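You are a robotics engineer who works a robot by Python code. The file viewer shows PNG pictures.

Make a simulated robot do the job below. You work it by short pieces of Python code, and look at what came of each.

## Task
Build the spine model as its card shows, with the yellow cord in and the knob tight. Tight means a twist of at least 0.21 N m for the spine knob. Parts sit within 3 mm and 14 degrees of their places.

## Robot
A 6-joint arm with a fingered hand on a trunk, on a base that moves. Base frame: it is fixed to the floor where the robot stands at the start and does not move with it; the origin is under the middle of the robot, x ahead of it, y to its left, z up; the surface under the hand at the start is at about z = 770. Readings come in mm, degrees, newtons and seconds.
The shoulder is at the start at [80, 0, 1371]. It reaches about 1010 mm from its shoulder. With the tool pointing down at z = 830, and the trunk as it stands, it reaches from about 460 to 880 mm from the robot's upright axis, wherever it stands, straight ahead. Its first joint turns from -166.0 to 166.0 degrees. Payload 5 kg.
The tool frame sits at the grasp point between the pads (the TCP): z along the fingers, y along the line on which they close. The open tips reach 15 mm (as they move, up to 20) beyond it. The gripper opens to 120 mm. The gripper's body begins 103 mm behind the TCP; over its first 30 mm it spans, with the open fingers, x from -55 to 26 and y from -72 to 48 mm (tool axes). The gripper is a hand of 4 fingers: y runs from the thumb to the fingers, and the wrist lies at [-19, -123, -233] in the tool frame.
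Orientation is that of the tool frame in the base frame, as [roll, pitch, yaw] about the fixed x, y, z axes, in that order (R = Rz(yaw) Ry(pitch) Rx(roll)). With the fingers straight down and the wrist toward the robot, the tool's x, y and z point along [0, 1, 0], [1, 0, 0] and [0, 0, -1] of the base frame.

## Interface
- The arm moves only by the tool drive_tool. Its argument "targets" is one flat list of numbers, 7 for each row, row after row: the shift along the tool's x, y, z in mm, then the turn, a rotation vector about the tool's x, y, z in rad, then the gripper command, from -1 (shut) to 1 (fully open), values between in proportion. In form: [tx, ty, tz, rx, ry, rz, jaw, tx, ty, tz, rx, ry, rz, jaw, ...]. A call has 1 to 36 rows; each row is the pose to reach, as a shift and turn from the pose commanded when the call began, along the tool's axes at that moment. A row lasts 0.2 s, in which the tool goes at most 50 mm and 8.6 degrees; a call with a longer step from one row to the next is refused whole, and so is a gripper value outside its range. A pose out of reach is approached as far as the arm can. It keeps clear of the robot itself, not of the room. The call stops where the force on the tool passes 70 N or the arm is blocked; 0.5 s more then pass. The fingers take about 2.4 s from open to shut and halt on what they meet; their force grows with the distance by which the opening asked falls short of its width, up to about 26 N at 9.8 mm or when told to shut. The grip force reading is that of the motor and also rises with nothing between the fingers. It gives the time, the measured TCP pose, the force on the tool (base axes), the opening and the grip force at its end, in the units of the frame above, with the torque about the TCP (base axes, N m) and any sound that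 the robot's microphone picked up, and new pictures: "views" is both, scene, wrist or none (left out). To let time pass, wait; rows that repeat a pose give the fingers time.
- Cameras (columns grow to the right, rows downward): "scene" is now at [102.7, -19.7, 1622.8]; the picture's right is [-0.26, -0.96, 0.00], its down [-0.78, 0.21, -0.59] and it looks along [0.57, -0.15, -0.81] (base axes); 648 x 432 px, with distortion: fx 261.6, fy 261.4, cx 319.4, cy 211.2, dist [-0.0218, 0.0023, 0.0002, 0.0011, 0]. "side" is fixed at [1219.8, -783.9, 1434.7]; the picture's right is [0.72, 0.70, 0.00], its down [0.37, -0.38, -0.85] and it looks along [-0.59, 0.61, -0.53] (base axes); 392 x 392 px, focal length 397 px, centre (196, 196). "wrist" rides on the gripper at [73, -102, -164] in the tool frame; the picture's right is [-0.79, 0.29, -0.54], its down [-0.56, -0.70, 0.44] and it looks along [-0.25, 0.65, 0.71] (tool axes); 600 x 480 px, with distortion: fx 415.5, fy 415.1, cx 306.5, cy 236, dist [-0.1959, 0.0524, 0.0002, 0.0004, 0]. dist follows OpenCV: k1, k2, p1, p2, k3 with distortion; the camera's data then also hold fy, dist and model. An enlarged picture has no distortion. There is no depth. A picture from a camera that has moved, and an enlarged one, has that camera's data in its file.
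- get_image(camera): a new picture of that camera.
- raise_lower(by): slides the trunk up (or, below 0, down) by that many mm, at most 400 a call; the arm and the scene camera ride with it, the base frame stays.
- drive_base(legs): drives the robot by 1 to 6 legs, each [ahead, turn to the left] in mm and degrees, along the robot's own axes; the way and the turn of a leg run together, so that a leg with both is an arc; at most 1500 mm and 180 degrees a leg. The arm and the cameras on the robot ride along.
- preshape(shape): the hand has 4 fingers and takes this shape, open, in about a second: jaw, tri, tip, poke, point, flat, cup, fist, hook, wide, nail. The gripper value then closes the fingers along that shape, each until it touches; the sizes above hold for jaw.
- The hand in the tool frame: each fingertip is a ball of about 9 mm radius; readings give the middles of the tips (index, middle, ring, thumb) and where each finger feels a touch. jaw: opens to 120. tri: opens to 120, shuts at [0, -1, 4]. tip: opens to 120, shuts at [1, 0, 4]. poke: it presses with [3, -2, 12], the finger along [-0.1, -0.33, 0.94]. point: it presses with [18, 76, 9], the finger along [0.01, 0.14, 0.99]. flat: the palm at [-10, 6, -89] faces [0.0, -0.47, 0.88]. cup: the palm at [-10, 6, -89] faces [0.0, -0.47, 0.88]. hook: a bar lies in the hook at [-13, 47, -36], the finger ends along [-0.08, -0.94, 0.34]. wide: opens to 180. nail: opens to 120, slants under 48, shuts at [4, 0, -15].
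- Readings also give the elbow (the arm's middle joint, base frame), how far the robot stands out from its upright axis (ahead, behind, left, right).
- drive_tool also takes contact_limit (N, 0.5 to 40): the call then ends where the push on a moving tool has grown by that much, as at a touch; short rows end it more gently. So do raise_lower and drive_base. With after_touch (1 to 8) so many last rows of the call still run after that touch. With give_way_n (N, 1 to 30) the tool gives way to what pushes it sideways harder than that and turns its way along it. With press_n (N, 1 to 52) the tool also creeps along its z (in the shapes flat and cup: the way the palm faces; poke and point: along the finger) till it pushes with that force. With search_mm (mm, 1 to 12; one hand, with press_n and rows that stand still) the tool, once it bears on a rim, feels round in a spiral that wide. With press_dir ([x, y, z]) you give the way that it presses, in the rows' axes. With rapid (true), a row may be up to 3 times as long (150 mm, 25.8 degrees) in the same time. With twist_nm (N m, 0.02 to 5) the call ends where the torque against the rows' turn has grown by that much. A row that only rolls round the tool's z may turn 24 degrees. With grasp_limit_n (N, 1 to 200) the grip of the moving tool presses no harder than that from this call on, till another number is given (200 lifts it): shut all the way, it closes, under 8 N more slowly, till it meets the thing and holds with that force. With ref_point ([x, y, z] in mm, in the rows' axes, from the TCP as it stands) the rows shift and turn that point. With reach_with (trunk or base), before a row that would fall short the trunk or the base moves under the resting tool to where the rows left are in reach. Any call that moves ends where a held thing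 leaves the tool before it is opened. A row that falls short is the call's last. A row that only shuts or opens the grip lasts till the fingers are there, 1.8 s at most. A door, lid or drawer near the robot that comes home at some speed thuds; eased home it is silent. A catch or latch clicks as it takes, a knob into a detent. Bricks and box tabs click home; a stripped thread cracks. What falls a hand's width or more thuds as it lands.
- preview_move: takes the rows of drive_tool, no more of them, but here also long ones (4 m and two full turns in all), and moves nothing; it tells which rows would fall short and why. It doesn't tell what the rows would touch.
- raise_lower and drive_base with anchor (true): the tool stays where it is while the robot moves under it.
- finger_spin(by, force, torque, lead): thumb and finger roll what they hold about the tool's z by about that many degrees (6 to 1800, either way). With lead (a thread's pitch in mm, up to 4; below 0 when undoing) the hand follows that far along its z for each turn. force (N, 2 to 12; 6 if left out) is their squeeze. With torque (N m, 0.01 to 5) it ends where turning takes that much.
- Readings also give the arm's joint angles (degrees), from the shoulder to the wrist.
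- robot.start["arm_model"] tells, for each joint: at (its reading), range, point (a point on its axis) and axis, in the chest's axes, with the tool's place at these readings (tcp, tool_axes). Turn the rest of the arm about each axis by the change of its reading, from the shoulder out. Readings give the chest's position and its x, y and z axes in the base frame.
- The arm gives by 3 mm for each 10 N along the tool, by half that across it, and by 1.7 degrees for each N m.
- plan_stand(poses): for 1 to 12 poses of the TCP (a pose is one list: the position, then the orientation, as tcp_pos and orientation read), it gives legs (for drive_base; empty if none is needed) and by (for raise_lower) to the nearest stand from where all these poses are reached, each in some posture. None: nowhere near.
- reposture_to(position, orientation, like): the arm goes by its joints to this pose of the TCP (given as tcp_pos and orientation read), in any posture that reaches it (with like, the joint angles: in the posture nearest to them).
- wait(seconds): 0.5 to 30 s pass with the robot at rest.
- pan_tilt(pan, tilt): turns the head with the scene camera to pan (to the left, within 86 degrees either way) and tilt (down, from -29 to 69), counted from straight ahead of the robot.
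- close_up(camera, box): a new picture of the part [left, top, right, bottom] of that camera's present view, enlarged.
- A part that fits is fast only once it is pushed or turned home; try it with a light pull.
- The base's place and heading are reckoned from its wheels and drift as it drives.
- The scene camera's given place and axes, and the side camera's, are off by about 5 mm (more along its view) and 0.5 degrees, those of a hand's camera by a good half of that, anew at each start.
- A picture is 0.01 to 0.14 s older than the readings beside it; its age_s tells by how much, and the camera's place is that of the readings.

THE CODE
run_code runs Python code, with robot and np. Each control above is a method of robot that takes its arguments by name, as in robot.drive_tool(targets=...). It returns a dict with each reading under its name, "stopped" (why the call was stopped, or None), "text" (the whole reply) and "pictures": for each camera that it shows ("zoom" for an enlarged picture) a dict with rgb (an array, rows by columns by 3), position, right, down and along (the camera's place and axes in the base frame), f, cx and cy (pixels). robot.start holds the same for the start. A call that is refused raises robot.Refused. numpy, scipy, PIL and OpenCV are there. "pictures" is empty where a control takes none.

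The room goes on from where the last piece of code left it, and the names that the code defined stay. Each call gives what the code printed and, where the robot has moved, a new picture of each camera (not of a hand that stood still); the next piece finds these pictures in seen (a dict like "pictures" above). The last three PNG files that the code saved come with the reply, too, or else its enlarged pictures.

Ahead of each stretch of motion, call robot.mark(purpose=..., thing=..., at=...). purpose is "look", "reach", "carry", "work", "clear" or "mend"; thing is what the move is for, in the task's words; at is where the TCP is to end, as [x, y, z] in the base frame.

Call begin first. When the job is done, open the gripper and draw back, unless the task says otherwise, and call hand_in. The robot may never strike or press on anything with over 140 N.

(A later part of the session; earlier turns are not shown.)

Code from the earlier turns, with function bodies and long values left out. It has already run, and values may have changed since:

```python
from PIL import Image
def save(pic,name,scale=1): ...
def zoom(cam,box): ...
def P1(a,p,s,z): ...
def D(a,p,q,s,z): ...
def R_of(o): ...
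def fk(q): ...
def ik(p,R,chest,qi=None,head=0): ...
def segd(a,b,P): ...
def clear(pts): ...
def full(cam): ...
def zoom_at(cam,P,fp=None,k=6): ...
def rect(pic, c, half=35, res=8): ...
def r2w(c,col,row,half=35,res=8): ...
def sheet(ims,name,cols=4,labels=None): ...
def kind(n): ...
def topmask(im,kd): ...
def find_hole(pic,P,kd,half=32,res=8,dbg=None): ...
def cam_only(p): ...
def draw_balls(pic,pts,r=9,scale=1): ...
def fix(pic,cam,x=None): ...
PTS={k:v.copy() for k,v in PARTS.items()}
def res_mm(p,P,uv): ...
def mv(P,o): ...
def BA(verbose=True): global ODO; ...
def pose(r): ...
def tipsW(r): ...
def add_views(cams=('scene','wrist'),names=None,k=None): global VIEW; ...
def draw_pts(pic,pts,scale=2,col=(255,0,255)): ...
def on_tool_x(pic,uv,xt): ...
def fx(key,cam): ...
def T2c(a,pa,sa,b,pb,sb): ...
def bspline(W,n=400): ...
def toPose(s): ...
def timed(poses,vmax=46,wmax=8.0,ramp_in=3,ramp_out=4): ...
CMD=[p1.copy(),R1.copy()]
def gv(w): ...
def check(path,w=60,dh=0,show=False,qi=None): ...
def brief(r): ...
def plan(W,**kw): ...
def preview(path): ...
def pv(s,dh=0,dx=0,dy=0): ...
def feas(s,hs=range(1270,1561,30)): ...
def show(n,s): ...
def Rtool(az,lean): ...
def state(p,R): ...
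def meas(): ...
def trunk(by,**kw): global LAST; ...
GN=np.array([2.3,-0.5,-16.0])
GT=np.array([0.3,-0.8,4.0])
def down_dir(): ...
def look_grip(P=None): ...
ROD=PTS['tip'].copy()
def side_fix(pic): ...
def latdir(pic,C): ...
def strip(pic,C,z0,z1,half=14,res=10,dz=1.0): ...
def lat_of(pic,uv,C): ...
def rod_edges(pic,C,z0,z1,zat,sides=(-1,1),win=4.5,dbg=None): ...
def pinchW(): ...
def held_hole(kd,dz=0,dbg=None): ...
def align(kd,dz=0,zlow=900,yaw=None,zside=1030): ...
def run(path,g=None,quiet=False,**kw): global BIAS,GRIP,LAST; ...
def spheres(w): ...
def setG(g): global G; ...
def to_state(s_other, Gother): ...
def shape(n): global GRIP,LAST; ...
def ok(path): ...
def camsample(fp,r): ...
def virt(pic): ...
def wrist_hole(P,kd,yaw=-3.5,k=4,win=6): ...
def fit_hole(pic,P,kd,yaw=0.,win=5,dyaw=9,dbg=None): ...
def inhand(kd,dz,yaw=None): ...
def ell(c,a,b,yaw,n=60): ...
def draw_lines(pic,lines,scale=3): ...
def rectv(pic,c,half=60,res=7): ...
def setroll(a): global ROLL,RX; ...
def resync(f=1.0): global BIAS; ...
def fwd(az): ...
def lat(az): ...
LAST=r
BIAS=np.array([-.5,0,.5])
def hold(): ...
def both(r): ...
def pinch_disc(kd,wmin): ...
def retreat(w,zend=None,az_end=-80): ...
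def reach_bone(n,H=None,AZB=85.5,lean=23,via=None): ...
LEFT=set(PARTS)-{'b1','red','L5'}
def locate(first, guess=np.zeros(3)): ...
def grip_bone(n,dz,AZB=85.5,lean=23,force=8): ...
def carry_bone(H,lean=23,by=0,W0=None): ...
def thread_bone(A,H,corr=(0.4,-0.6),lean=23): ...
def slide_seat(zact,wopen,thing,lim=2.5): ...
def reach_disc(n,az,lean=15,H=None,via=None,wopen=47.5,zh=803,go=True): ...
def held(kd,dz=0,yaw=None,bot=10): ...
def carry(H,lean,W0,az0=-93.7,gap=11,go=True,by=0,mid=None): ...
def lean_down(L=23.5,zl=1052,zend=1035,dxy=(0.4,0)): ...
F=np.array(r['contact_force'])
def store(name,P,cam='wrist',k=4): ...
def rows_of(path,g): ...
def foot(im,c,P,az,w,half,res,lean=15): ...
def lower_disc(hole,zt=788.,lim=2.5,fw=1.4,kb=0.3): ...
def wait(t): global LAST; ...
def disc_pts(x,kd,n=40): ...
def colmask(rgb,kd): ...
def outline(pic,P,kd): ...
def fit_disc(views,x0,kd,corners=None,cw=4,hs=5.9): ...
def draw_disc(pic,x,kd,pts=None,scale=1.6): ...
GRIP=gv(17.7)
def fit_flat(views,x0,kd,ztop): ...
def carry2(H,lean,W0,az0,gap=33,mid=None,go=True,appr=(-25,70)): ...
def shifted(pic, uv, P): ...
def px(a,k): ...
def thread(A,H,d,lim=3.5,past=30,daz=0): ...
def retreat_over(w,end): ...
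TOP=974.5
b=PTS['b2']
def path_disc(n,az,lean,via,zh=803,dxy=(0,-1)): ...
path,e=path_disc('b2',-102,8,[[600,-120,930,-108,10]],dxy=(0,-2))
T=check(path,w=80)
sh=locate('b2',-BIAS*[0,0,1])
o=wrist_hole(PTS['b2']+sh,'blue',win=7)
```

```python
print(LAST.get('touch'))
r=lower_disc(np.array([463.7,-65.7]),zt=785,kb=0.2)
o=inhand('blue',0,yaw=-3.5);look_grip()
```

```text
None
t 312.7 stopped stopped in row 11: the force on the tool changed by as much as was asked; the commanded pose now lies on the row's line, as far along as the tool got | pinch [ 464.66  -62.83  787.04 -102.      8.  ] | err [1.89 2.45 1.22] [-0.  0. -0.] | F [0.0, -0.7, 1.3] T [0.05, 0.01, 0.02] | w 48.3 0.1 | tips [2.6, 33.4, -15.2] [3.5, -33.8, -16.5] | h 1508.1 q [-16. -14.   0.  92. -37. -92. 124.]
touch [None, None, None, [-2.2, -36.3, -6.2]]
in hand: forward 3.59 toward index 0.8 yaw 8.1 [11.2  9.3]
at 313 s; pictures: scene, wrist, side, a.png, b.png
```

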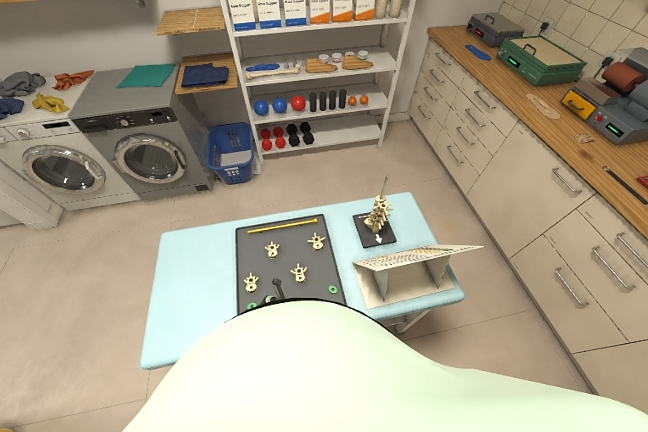

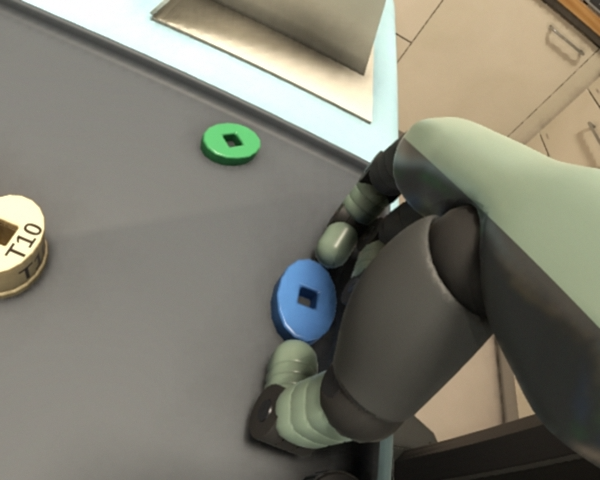

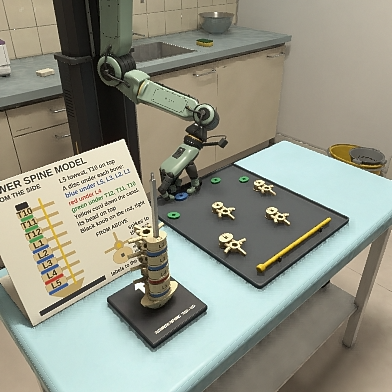

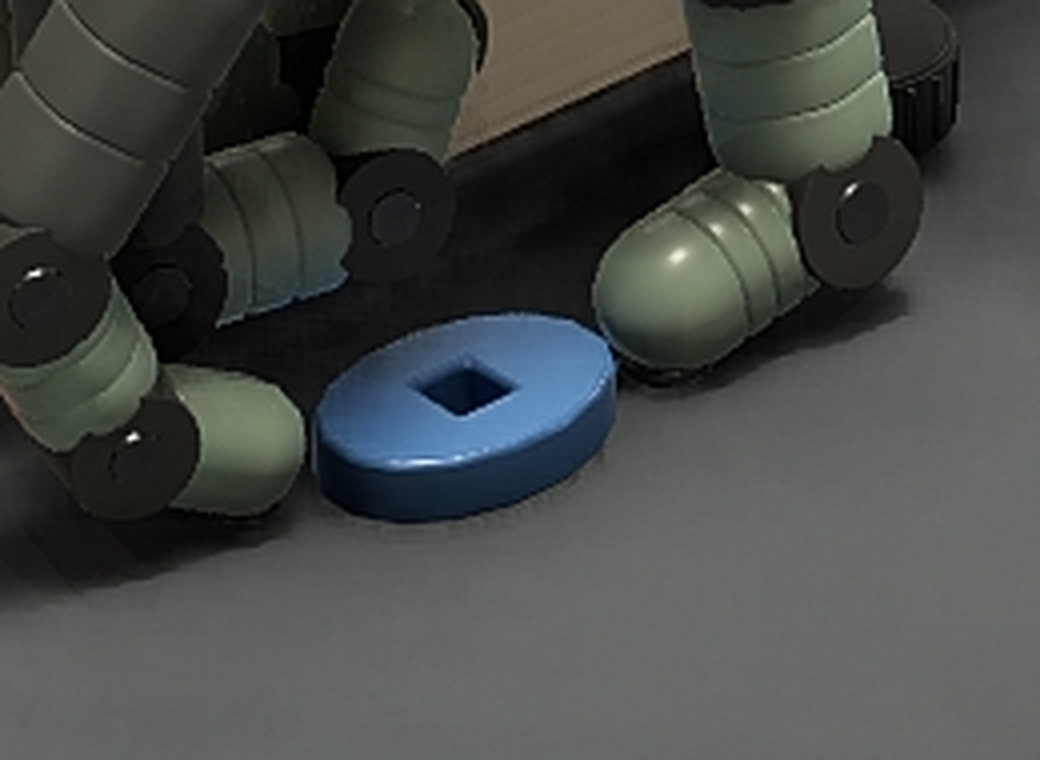

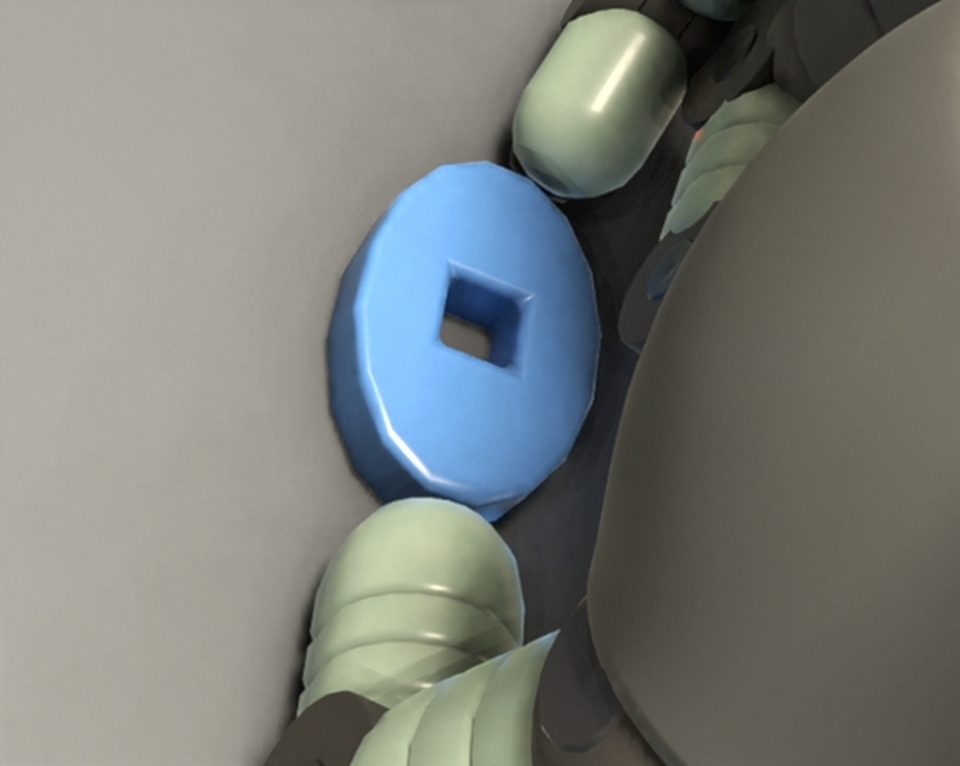

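```python
robot.mark(purpose='carry',thing='blue disc',at=[float(ROD[0]),float(ROD[1]),float(TOP-5)])
def pinch_disc(kd,wmin,shift=None):
    if shift is None: r=run(hold(),-1,grasp_limit_n=5,press_n=3,press_dir=down_dir())
    else:
        P=toPose(state(*CMD)+np.r_[shift,0,0,0]);r=run([P,P],[GRIP,-1],grasp_limit_n=5,press_n=3,press_dir=down_dir())
    print(r.get('touch'))
    CMD[0]=CMD[0]+[0,0,-1.0]
    if r['width']<wmin or not both(r): return False
    s=state(*CMD);r=run([toPose(s+[0,0,dz,0,0]) for dz in (5,13,21)]);print(r.get('touch'))
    return r['width']>wmin and both(r)
good=pinch_disc('blue',34,shift=1.8*fwd(-102)+0.6*lat(-102));print(good)
o=inhand('blue',0,yaw=-3.5);look_grip()
```

```text
t 314.0 stopped None | pinch [ 466.46  -64.33  786.04 -102.      8.  ] | err [2.06 1.91 0.22] [-0.  0. -0.] | F [-0.8, 0.6, 3.5] T [0.07, -0.02, 0.0] | w 39.5 5.4 | tips [2.1, 28.6, -14.3] [2.9, -29.7, -16.8] | h 1508.1 q [-16. -14.   0.  92. -37. -92. 124.]
[[4.4, 22.4, -14.8], None, None, [-0.2, -25.2, -12.8]]
t 315.1 stopped None | pinch [ 465.99  -67.44  806.14 -102.      7.9 ] | err [ 1.56 -1.19  0.32] [ 0.02  0.1  -0.  ] | F [-0.3, 0.2, -0.1] T [0.01, -0.01, 0.04] | w 38.7 4.6 | tips [3.0, 27.8, -15.1] [2.7, -30.1, -15.9] | h 1508.1 q [-16. -15.   0.  96. -37. -94. 122.]
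[[4.3, 22.2, -14.0], None, None, [2.3, -22.1, -16.7]]
True
in hand: forward 2.59 toward index -0.45 yaw 9.6 [10.5  9.3]
at 315 s; pictures: scene, wrist, side, a.png, b.png
```

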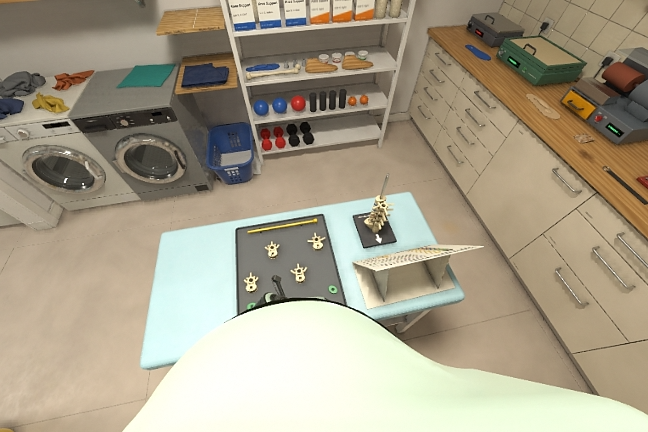

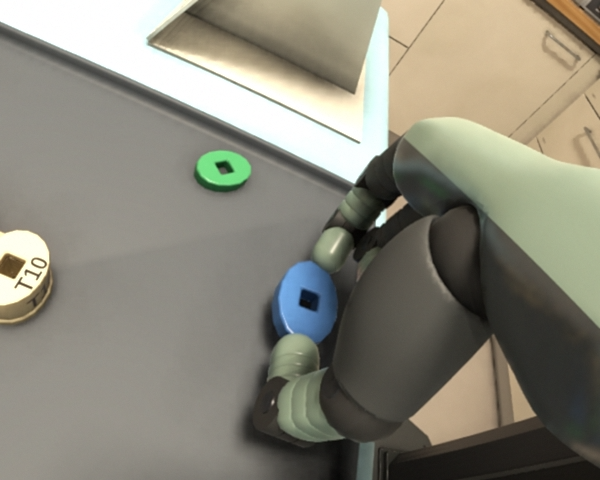

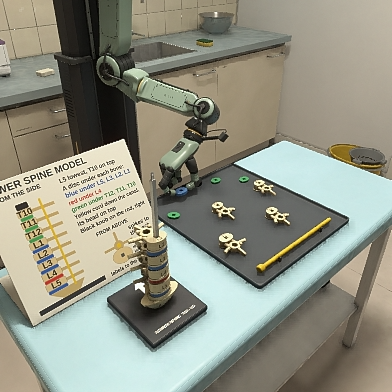

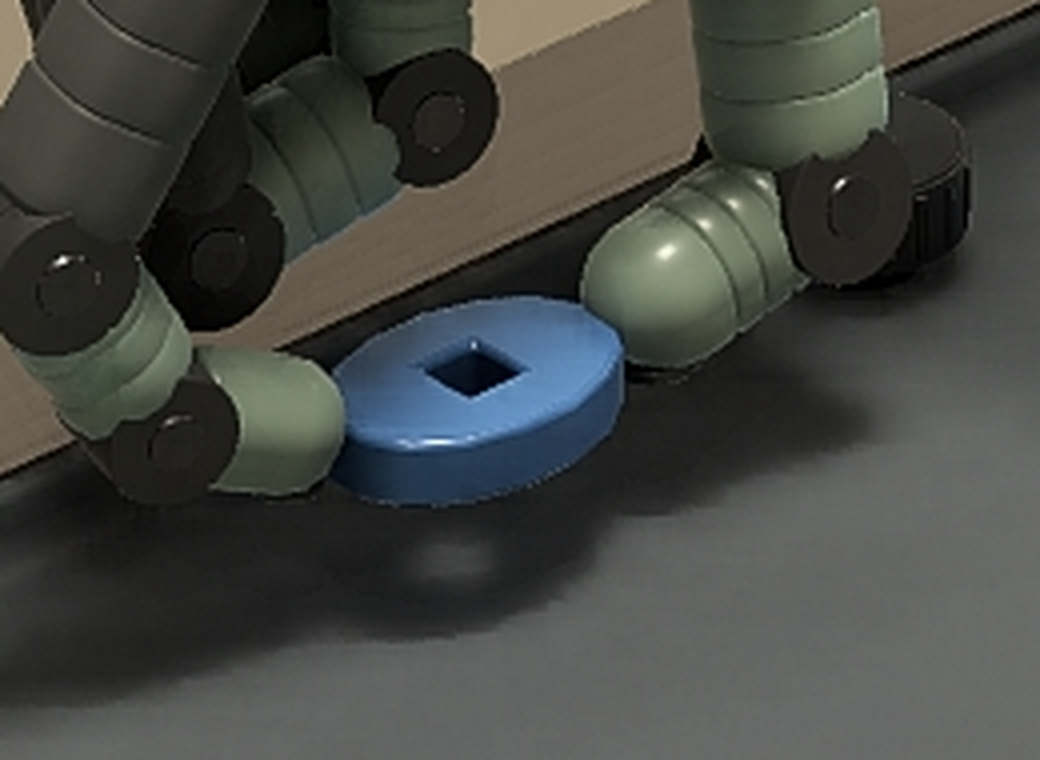

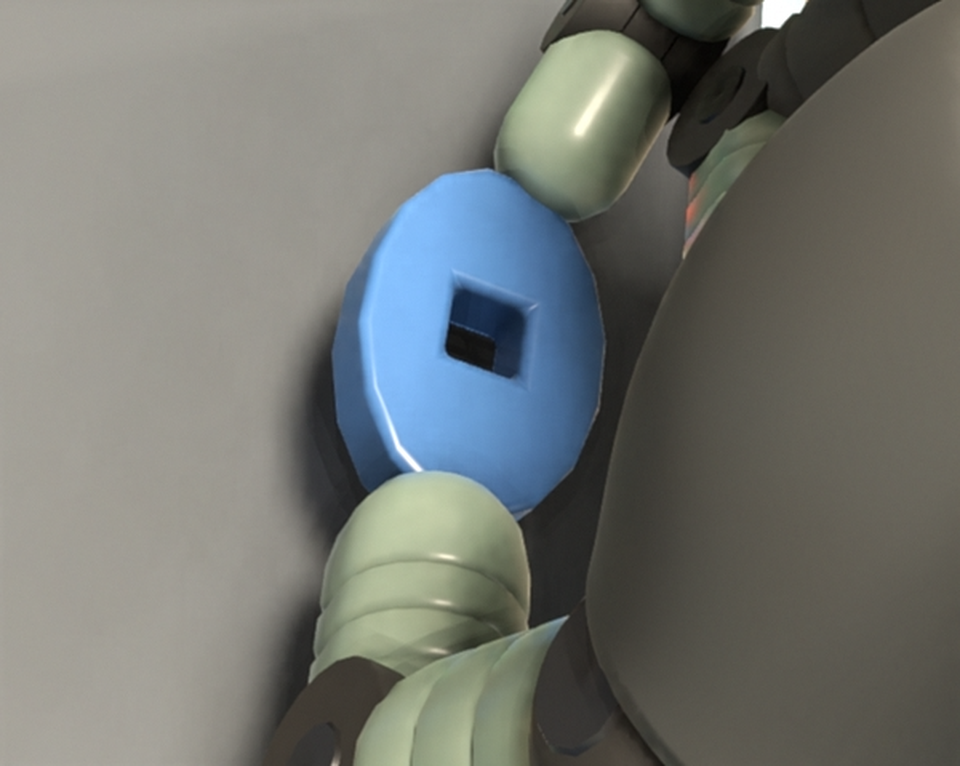

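```python
H=held('blue',0,-3.5);LEFT.discard('b2');print(H)
A=carry(H,8,[[12,0,35,-1,0],[150,-40,170,-3,2]])
```

```text
in hand: forward 2.59 toward index -0.47 yaw 9.5 [10.5  9.3]
{'kd': 'blue', 'top': 0, 'bot': 10, 'f': np.float64(2.5928939909883613), 'l': np.float64(-0.4665262120574928), 'yaw': np.float64(9.473384379475362)}
rows 19 ikerr 0.0 j4min 79 j6min -111 armaxis-card 219 hand-card 90 hand-rod 20 lowest 805
t 319.4 stopped None | pinch [ 752.23 -404.   1133.74 -103.11    8.2 ] | err [1.81 1.23 0.66] [-0.14 -0.17  0.06] | F [-0.1, 0.9, 0.0] T [0.0, -0.02, 0.01] | w 38.5 4.6 | tips [3.0, 27.8, -15.1] [2.7, -30.1, -15.9] | h 1508.1 q [ 26.  39.   0.  79. -36. -98.  68.]
in hand: forward 2.84 toward index -0.56 yaw 9.2 [11.1  9.4]
hole [ 754.87 -405.   1133.9 ] resid 0.12 rel pinch [ 2.64 -1.    0.16] yaw w/s -9.5 -4.8 size [10.9 10.4] [10.7 11.1]
rod wrist [-1.3 -1.3  0. ] side [0.05 0.05 0.  ] | hole-rod [2.55 1.36]  by triangulation [3.52 0.51]  by reading [0.88 1.51]
at 319 s; pictures: scene, wrist, side, c.png
```

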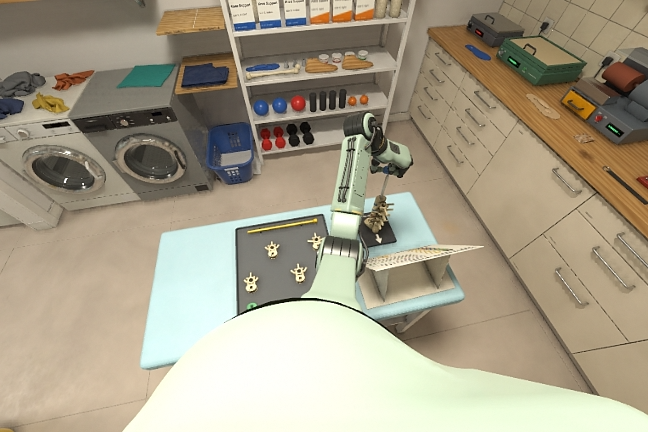

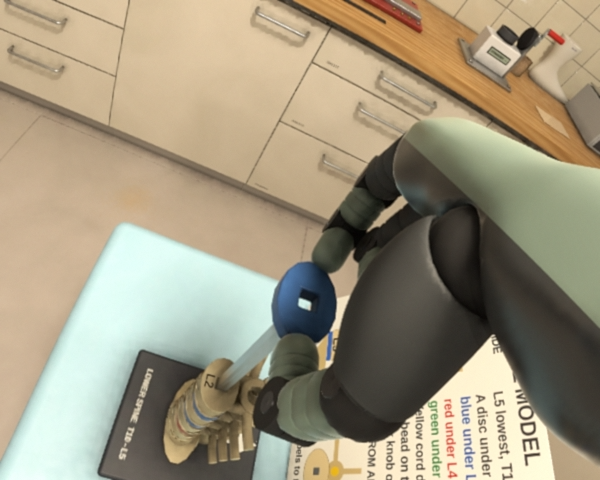

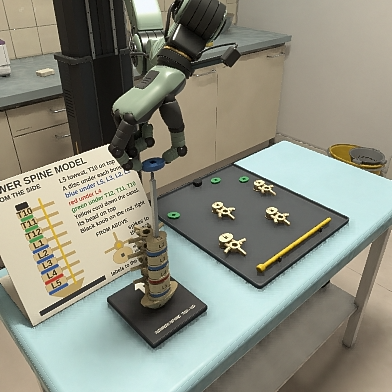

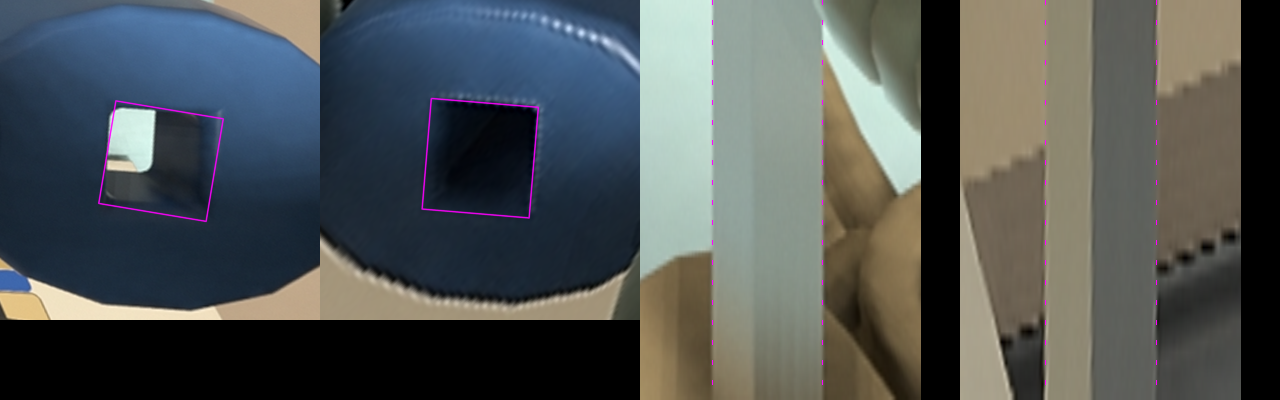

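```python
r=thread(A,H,np.array([-2.4,-1.1]),daz=0.3,past=30);look_grip()
```

```text
t 322.5 stopped None | pinch [ 752.03 -405.1  1096.14 -103.21    8.2 ] | err [4.01 1.23 2.67] [-0.14 -0.17 -0.34] | F [-0.3, -1.1, -0.8] T [0.04, 0.03, -0.01] | w 38.7 3.6 | tips [3.4, 28.5, -14.2] [3.4, -29.9, -17.0] | h 1508.1 q [ 26.  37.   0.  76. -36. -94.  71.]
[[2.8, 22.2, -14.1], None, None, [2.0, -21.7, -16.0]]
in hand: forward 2.77 toward index 0.56 yaw 8.2 [12.2 10.7]
at 322 s; pictures: scene, wrist, side, a.png, b.png
```

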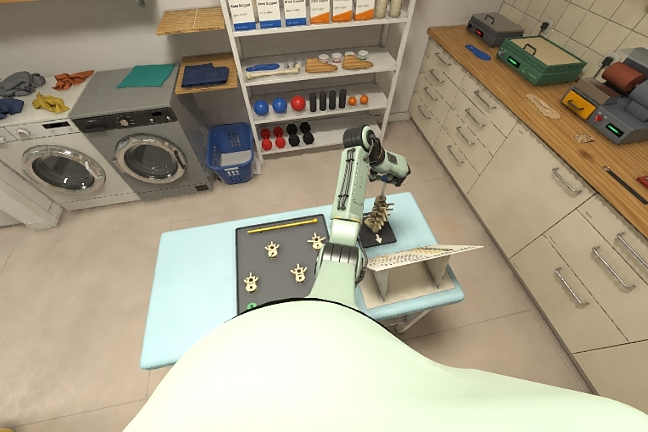

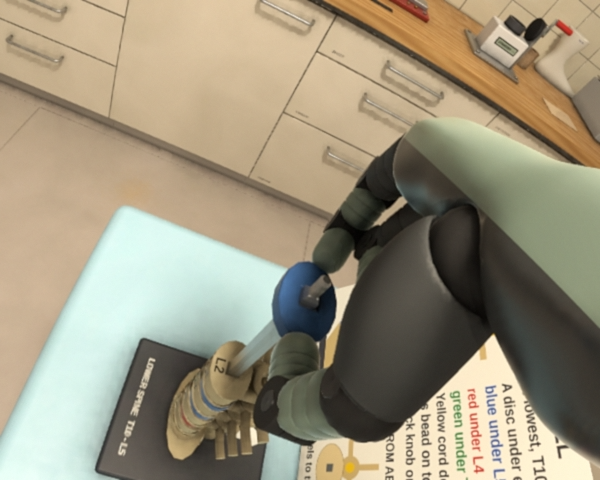

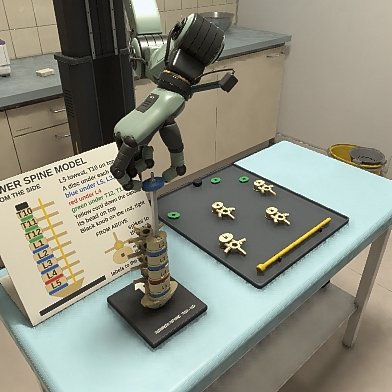

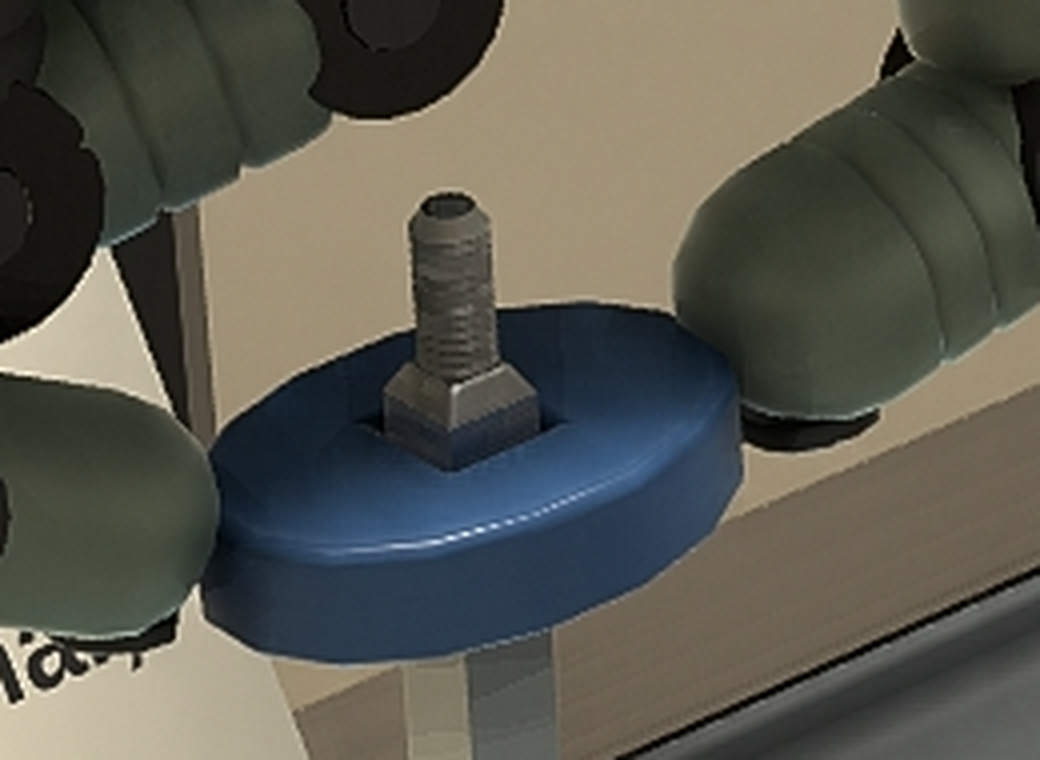

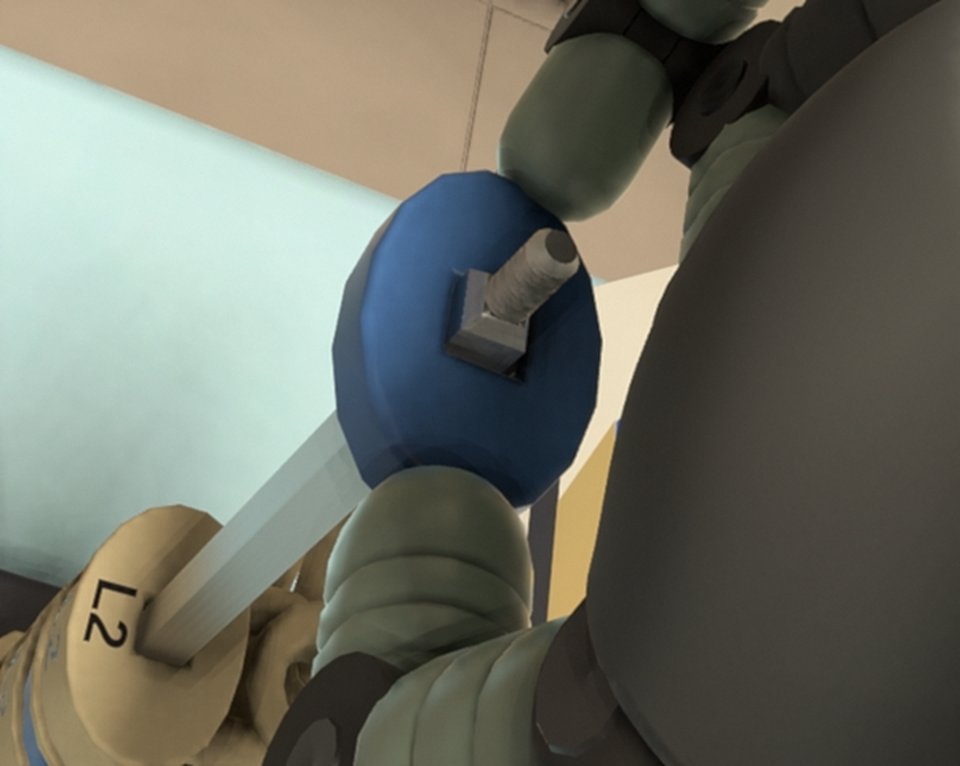

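```python
r=lean_down(L=21.5,zl=1047,zend=1035,dxy=(-0.4,-0.6))
assert not r['stopped'] and both(r)
F=np.array(r['contact_force'])
if np.abs(F).max()<2.5: slide_seat(TOP+10.5,49,'blue disc')
```

```text
t 324.8 stopped stopped in row 9: the force on the tool changed by as much as was asked; the commanded pose now lies on the row's line, as far along as the tool got | pinch [ 749.43 -403.95 1061.7  -102.86   18.1 ] | err [1.95 2.91 1.71] [-0.35 -0.69  0.01] | F [1.2, 1.1, 0.5] T [-0.02, 0.03, 0.0] | w 37.6 4.8 | tips [2.6, 27.0, -15.1] [1.7, -29.4, -17.2] | h 1508.1 q [ 27.  30.   0.  81. -34. -84.  78.]
[[5.2, 22.5, -6.9], None, None, [0.0, -21.1, -9.8]]
Traceback (most recent call last):
  File "code131", line 2, in <module>
    assert not r['stopped'] and both(r)
           ^^^^^^^^^^^^^^^^^^^^^^^^^^^^
AssertionError
at 325 s; pictures: scene, wrist, side
```

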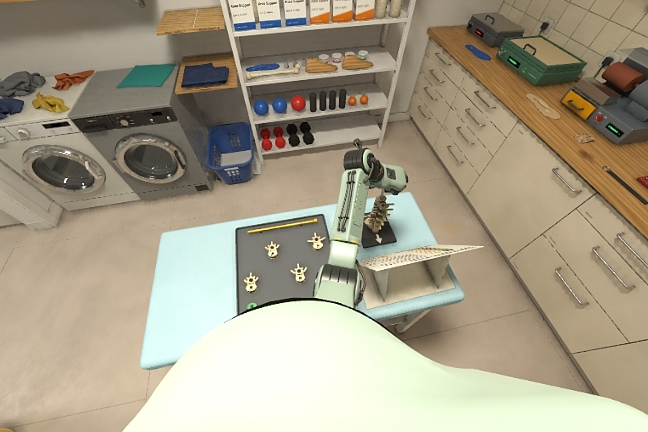

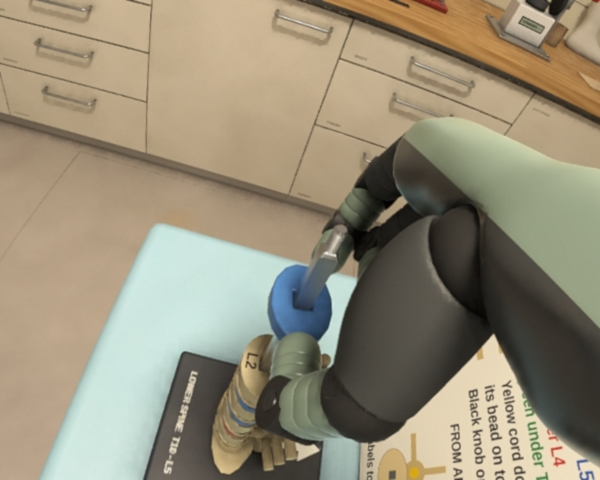

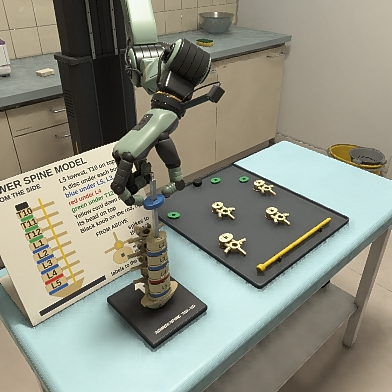

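```python
o=inhand('blue',-6,yaw=-3.7);look_grip()
```

```text
in hand: forward 4.17 toward index 2.26 yaw 16.9 [11.2 11.9]
at 325 s; pictures: a.png, b.png
```

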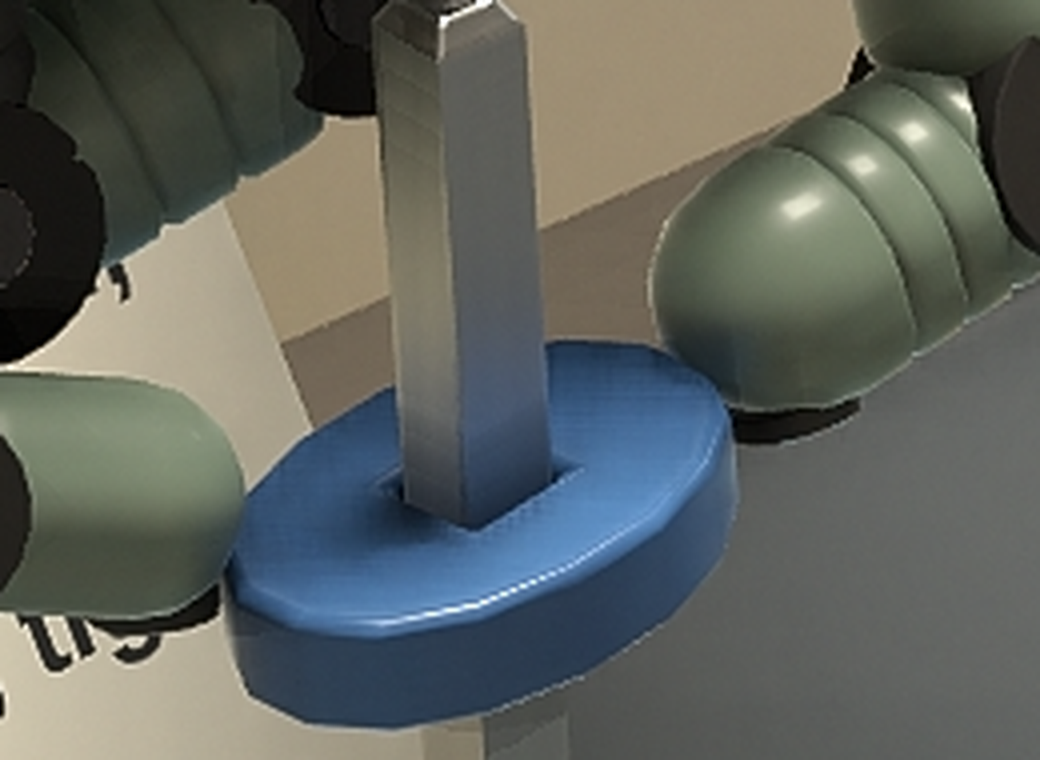

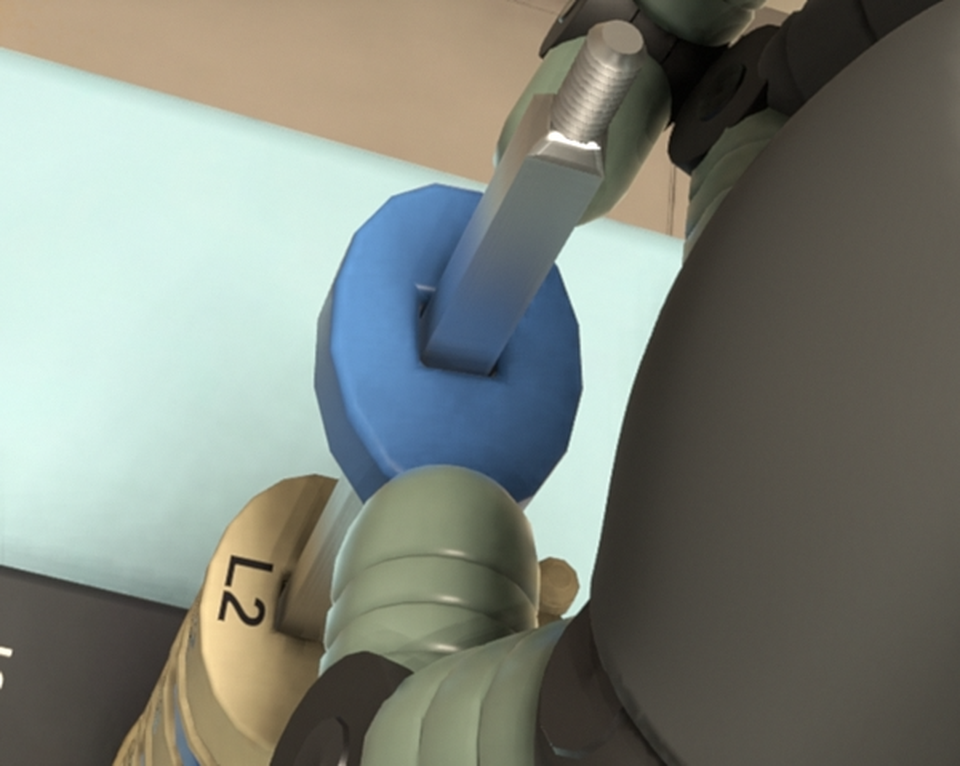

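```python
s=state(*CMD);zc=TOP+16.5-BIAS[2]
zs=list(np.arange(s[2]-3,zc+7,-4.9))+list(zc+np.array([5.5,3.5,2,.5,-1,-2.5,-4,-5.5,-7,-8.5]))
path=[toPose(np.r_[s[:2]+[0.6,0.3],z,s[3],np.interp(z,[1042,s[2]],[20.3,s[4]])]) for z in zs]
r=run(path,contact_limit=4);print(r.get('touch'),'expected',TOP+16.5)
if r['stopped'] and pinchW()[2]<TOP+21:
    robot.mark(purpose='clear',thing='blue disc',at=[690.,-265.,1020.])
    r=run(hold(),gv(49))
save(zoom_at('side',pinchW(),k=6),'a.png',2)
```

```text
t 326.1 stopped stopped in row 4: the force on the tool changed by as much as was asked; the commanded pose now lies on the row's line, as far along as the tool got | pinch [ 749.29 -405.08 1058.37 -103.27   20.5 ] | err [1.71 1.35 1.76] [-0.77 -2.51 -0.39] | F [-0.5, 2.1, 0.7] T [-0.04, 0.01, -0.01] | w 34.9 5.0 | tips [2.6, 27.0, -15.1] [2.1, -28.6, -17.0] | h 1508.1 q [ 27.  28.   0.  82. -33. -82.  79.]
[[7.0, 21.5, -4.2], None, None, [0.2, -20.6, -6.7]] expected 991.0
at 326 s; pictures: scene, wrist, side, a.png
```

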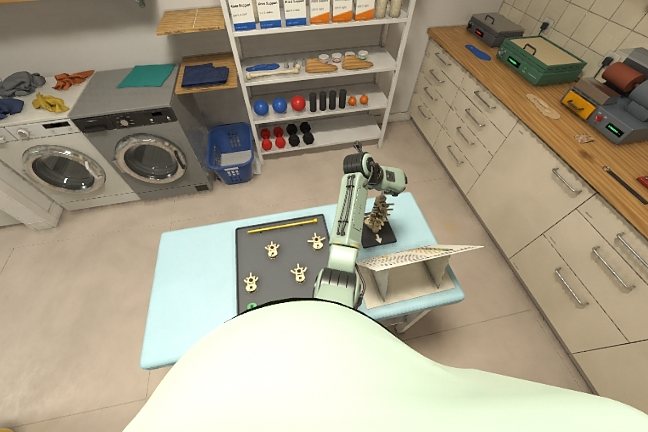

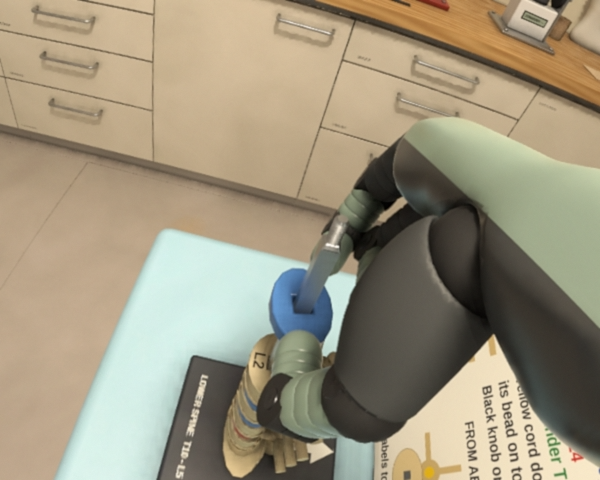

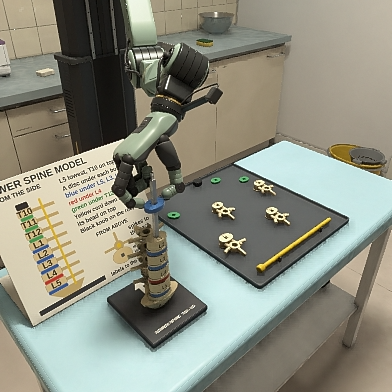

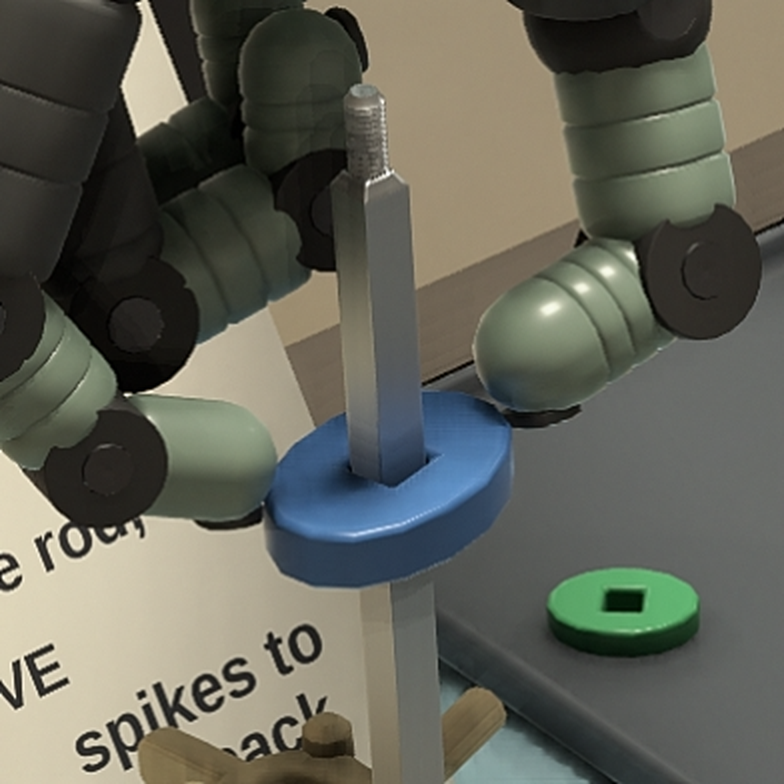

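```python
print(LAST['text'][:400])
CMD[1]=pose(LAST)[1];resync();s=state(*CMD);print(s)
XY=s[:2]+[-0.2,1.2];zc=TOP+18.5
zs=list(np.arange(s[2]-2,zc+4,-4.9))
r=run([toPose(np.r_[XY,z,s[3:]]) for z in zs],contact_limit=9);print(r.get('touch'))
save(zoom_at('side',pinchW(),k=6),'a.png',2)
```

```text
time_s: 326.1
tcp_pos: [752.4, -406.9, 1042.6]
orientation: [178.0, -20.5, -13.2]
contact_force: [-0.5, 2.1, 0.7]
ft_torque: [-0.04, 0.01, -0.01]
width: 34.9
gripper_force: 5.0
shape: nail
fingertips: [[2.6, 27.0, -15.1], [-12.2, -3.2, -66.0], [-32.7, -5.7, -74.8], [2.1, -28.6, -17.0]]
touch: [[7.0, 21.5, -4.2], -, -, [0.2, -20.6, -6.7]]
joint angles: [27.1, 28.5, 0.0, 81.7, -33.4, -81.9, 79.4]
el
[ 750.71 -405.42 1058.43 -103.27   20.5 ]
t 329.1 stopped None | pinch [ 750.2  -400.12  996.08 -102.47   20.3 ] | err [-0.33  4.19 -1.56] [0.14 0.17 0.8 ] | F [1.5, 7.4, 2.8] T [-0.04, 0.02, -0.07] | w 23.8 4.9 | tips [4.7, 18.9, -15.5] [3.9, -23.2, -15.6] | h 1508.1 q [ 27.  27.   0.  74. -34. -74.  84.]
[[-2.1, 15.0, -8.5], None, None, [-1.4, -16.5, -6.3]]
at 329 s; pictures: scene, wrist, side, a.png
```

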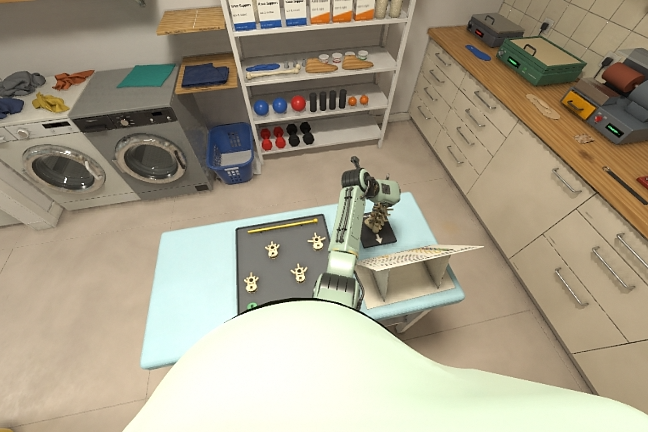

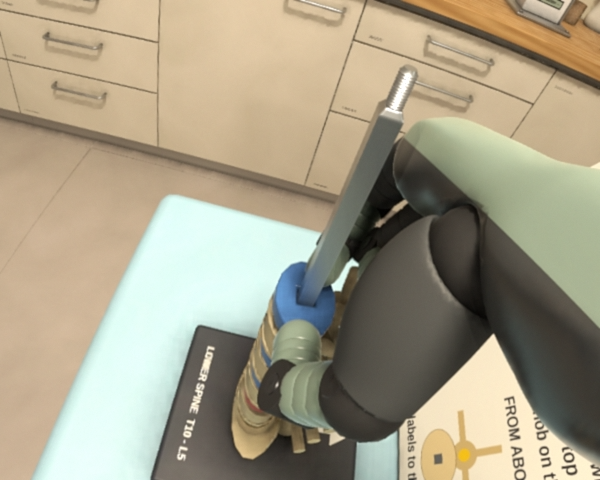

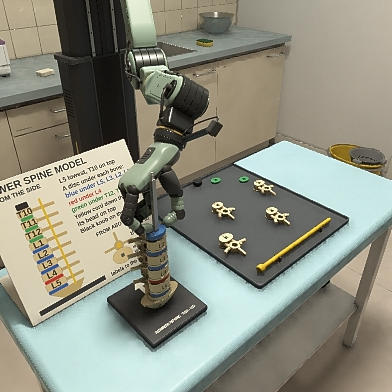

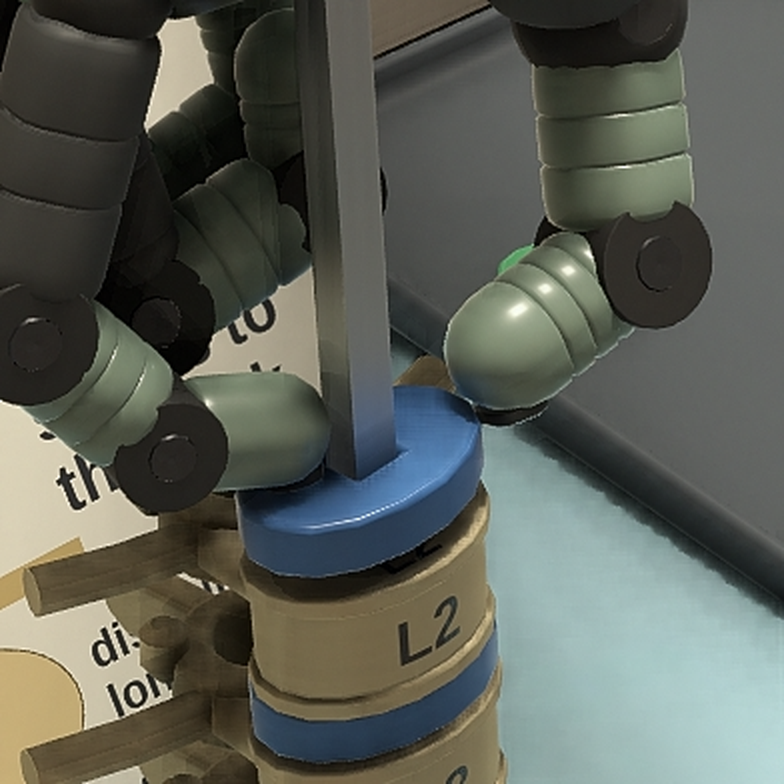

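```python
robot.mark(purpose='clear',thing='blue disc',at=[690.,-265.,1020.])
s=state(*CMD);r=run([toPose(s+[0,1.5,0.7,0,0])]*1,gv(49));print(r.get('touch'))
save(zoom_at('side',pinchW()-[0,0,12],k=6),'a.png',2);save(zoom('wrist',[240,220,375,400]),'b.png',1.6)
```

```text
t 330.4 stopped None | pinch [ 749.53 -402.81  996.17 -102.73   20.6 ] | err [-0.93 -0.01 -2.16] [ 0.16 -0.14  0.54] | F [0.5, -0.3, 0.5] T [0.0, -0.01, -0.01] | w 48.9 0.0 | tips [2.2, 33.3, -14.0] [1.4, -34.9, -16.4] | h 1507.5 q [ 27.  27.   0.  74. -34. -74.  84.]
None
at 330 s; pictures: scene, wrist, side, a.png, b.png
```

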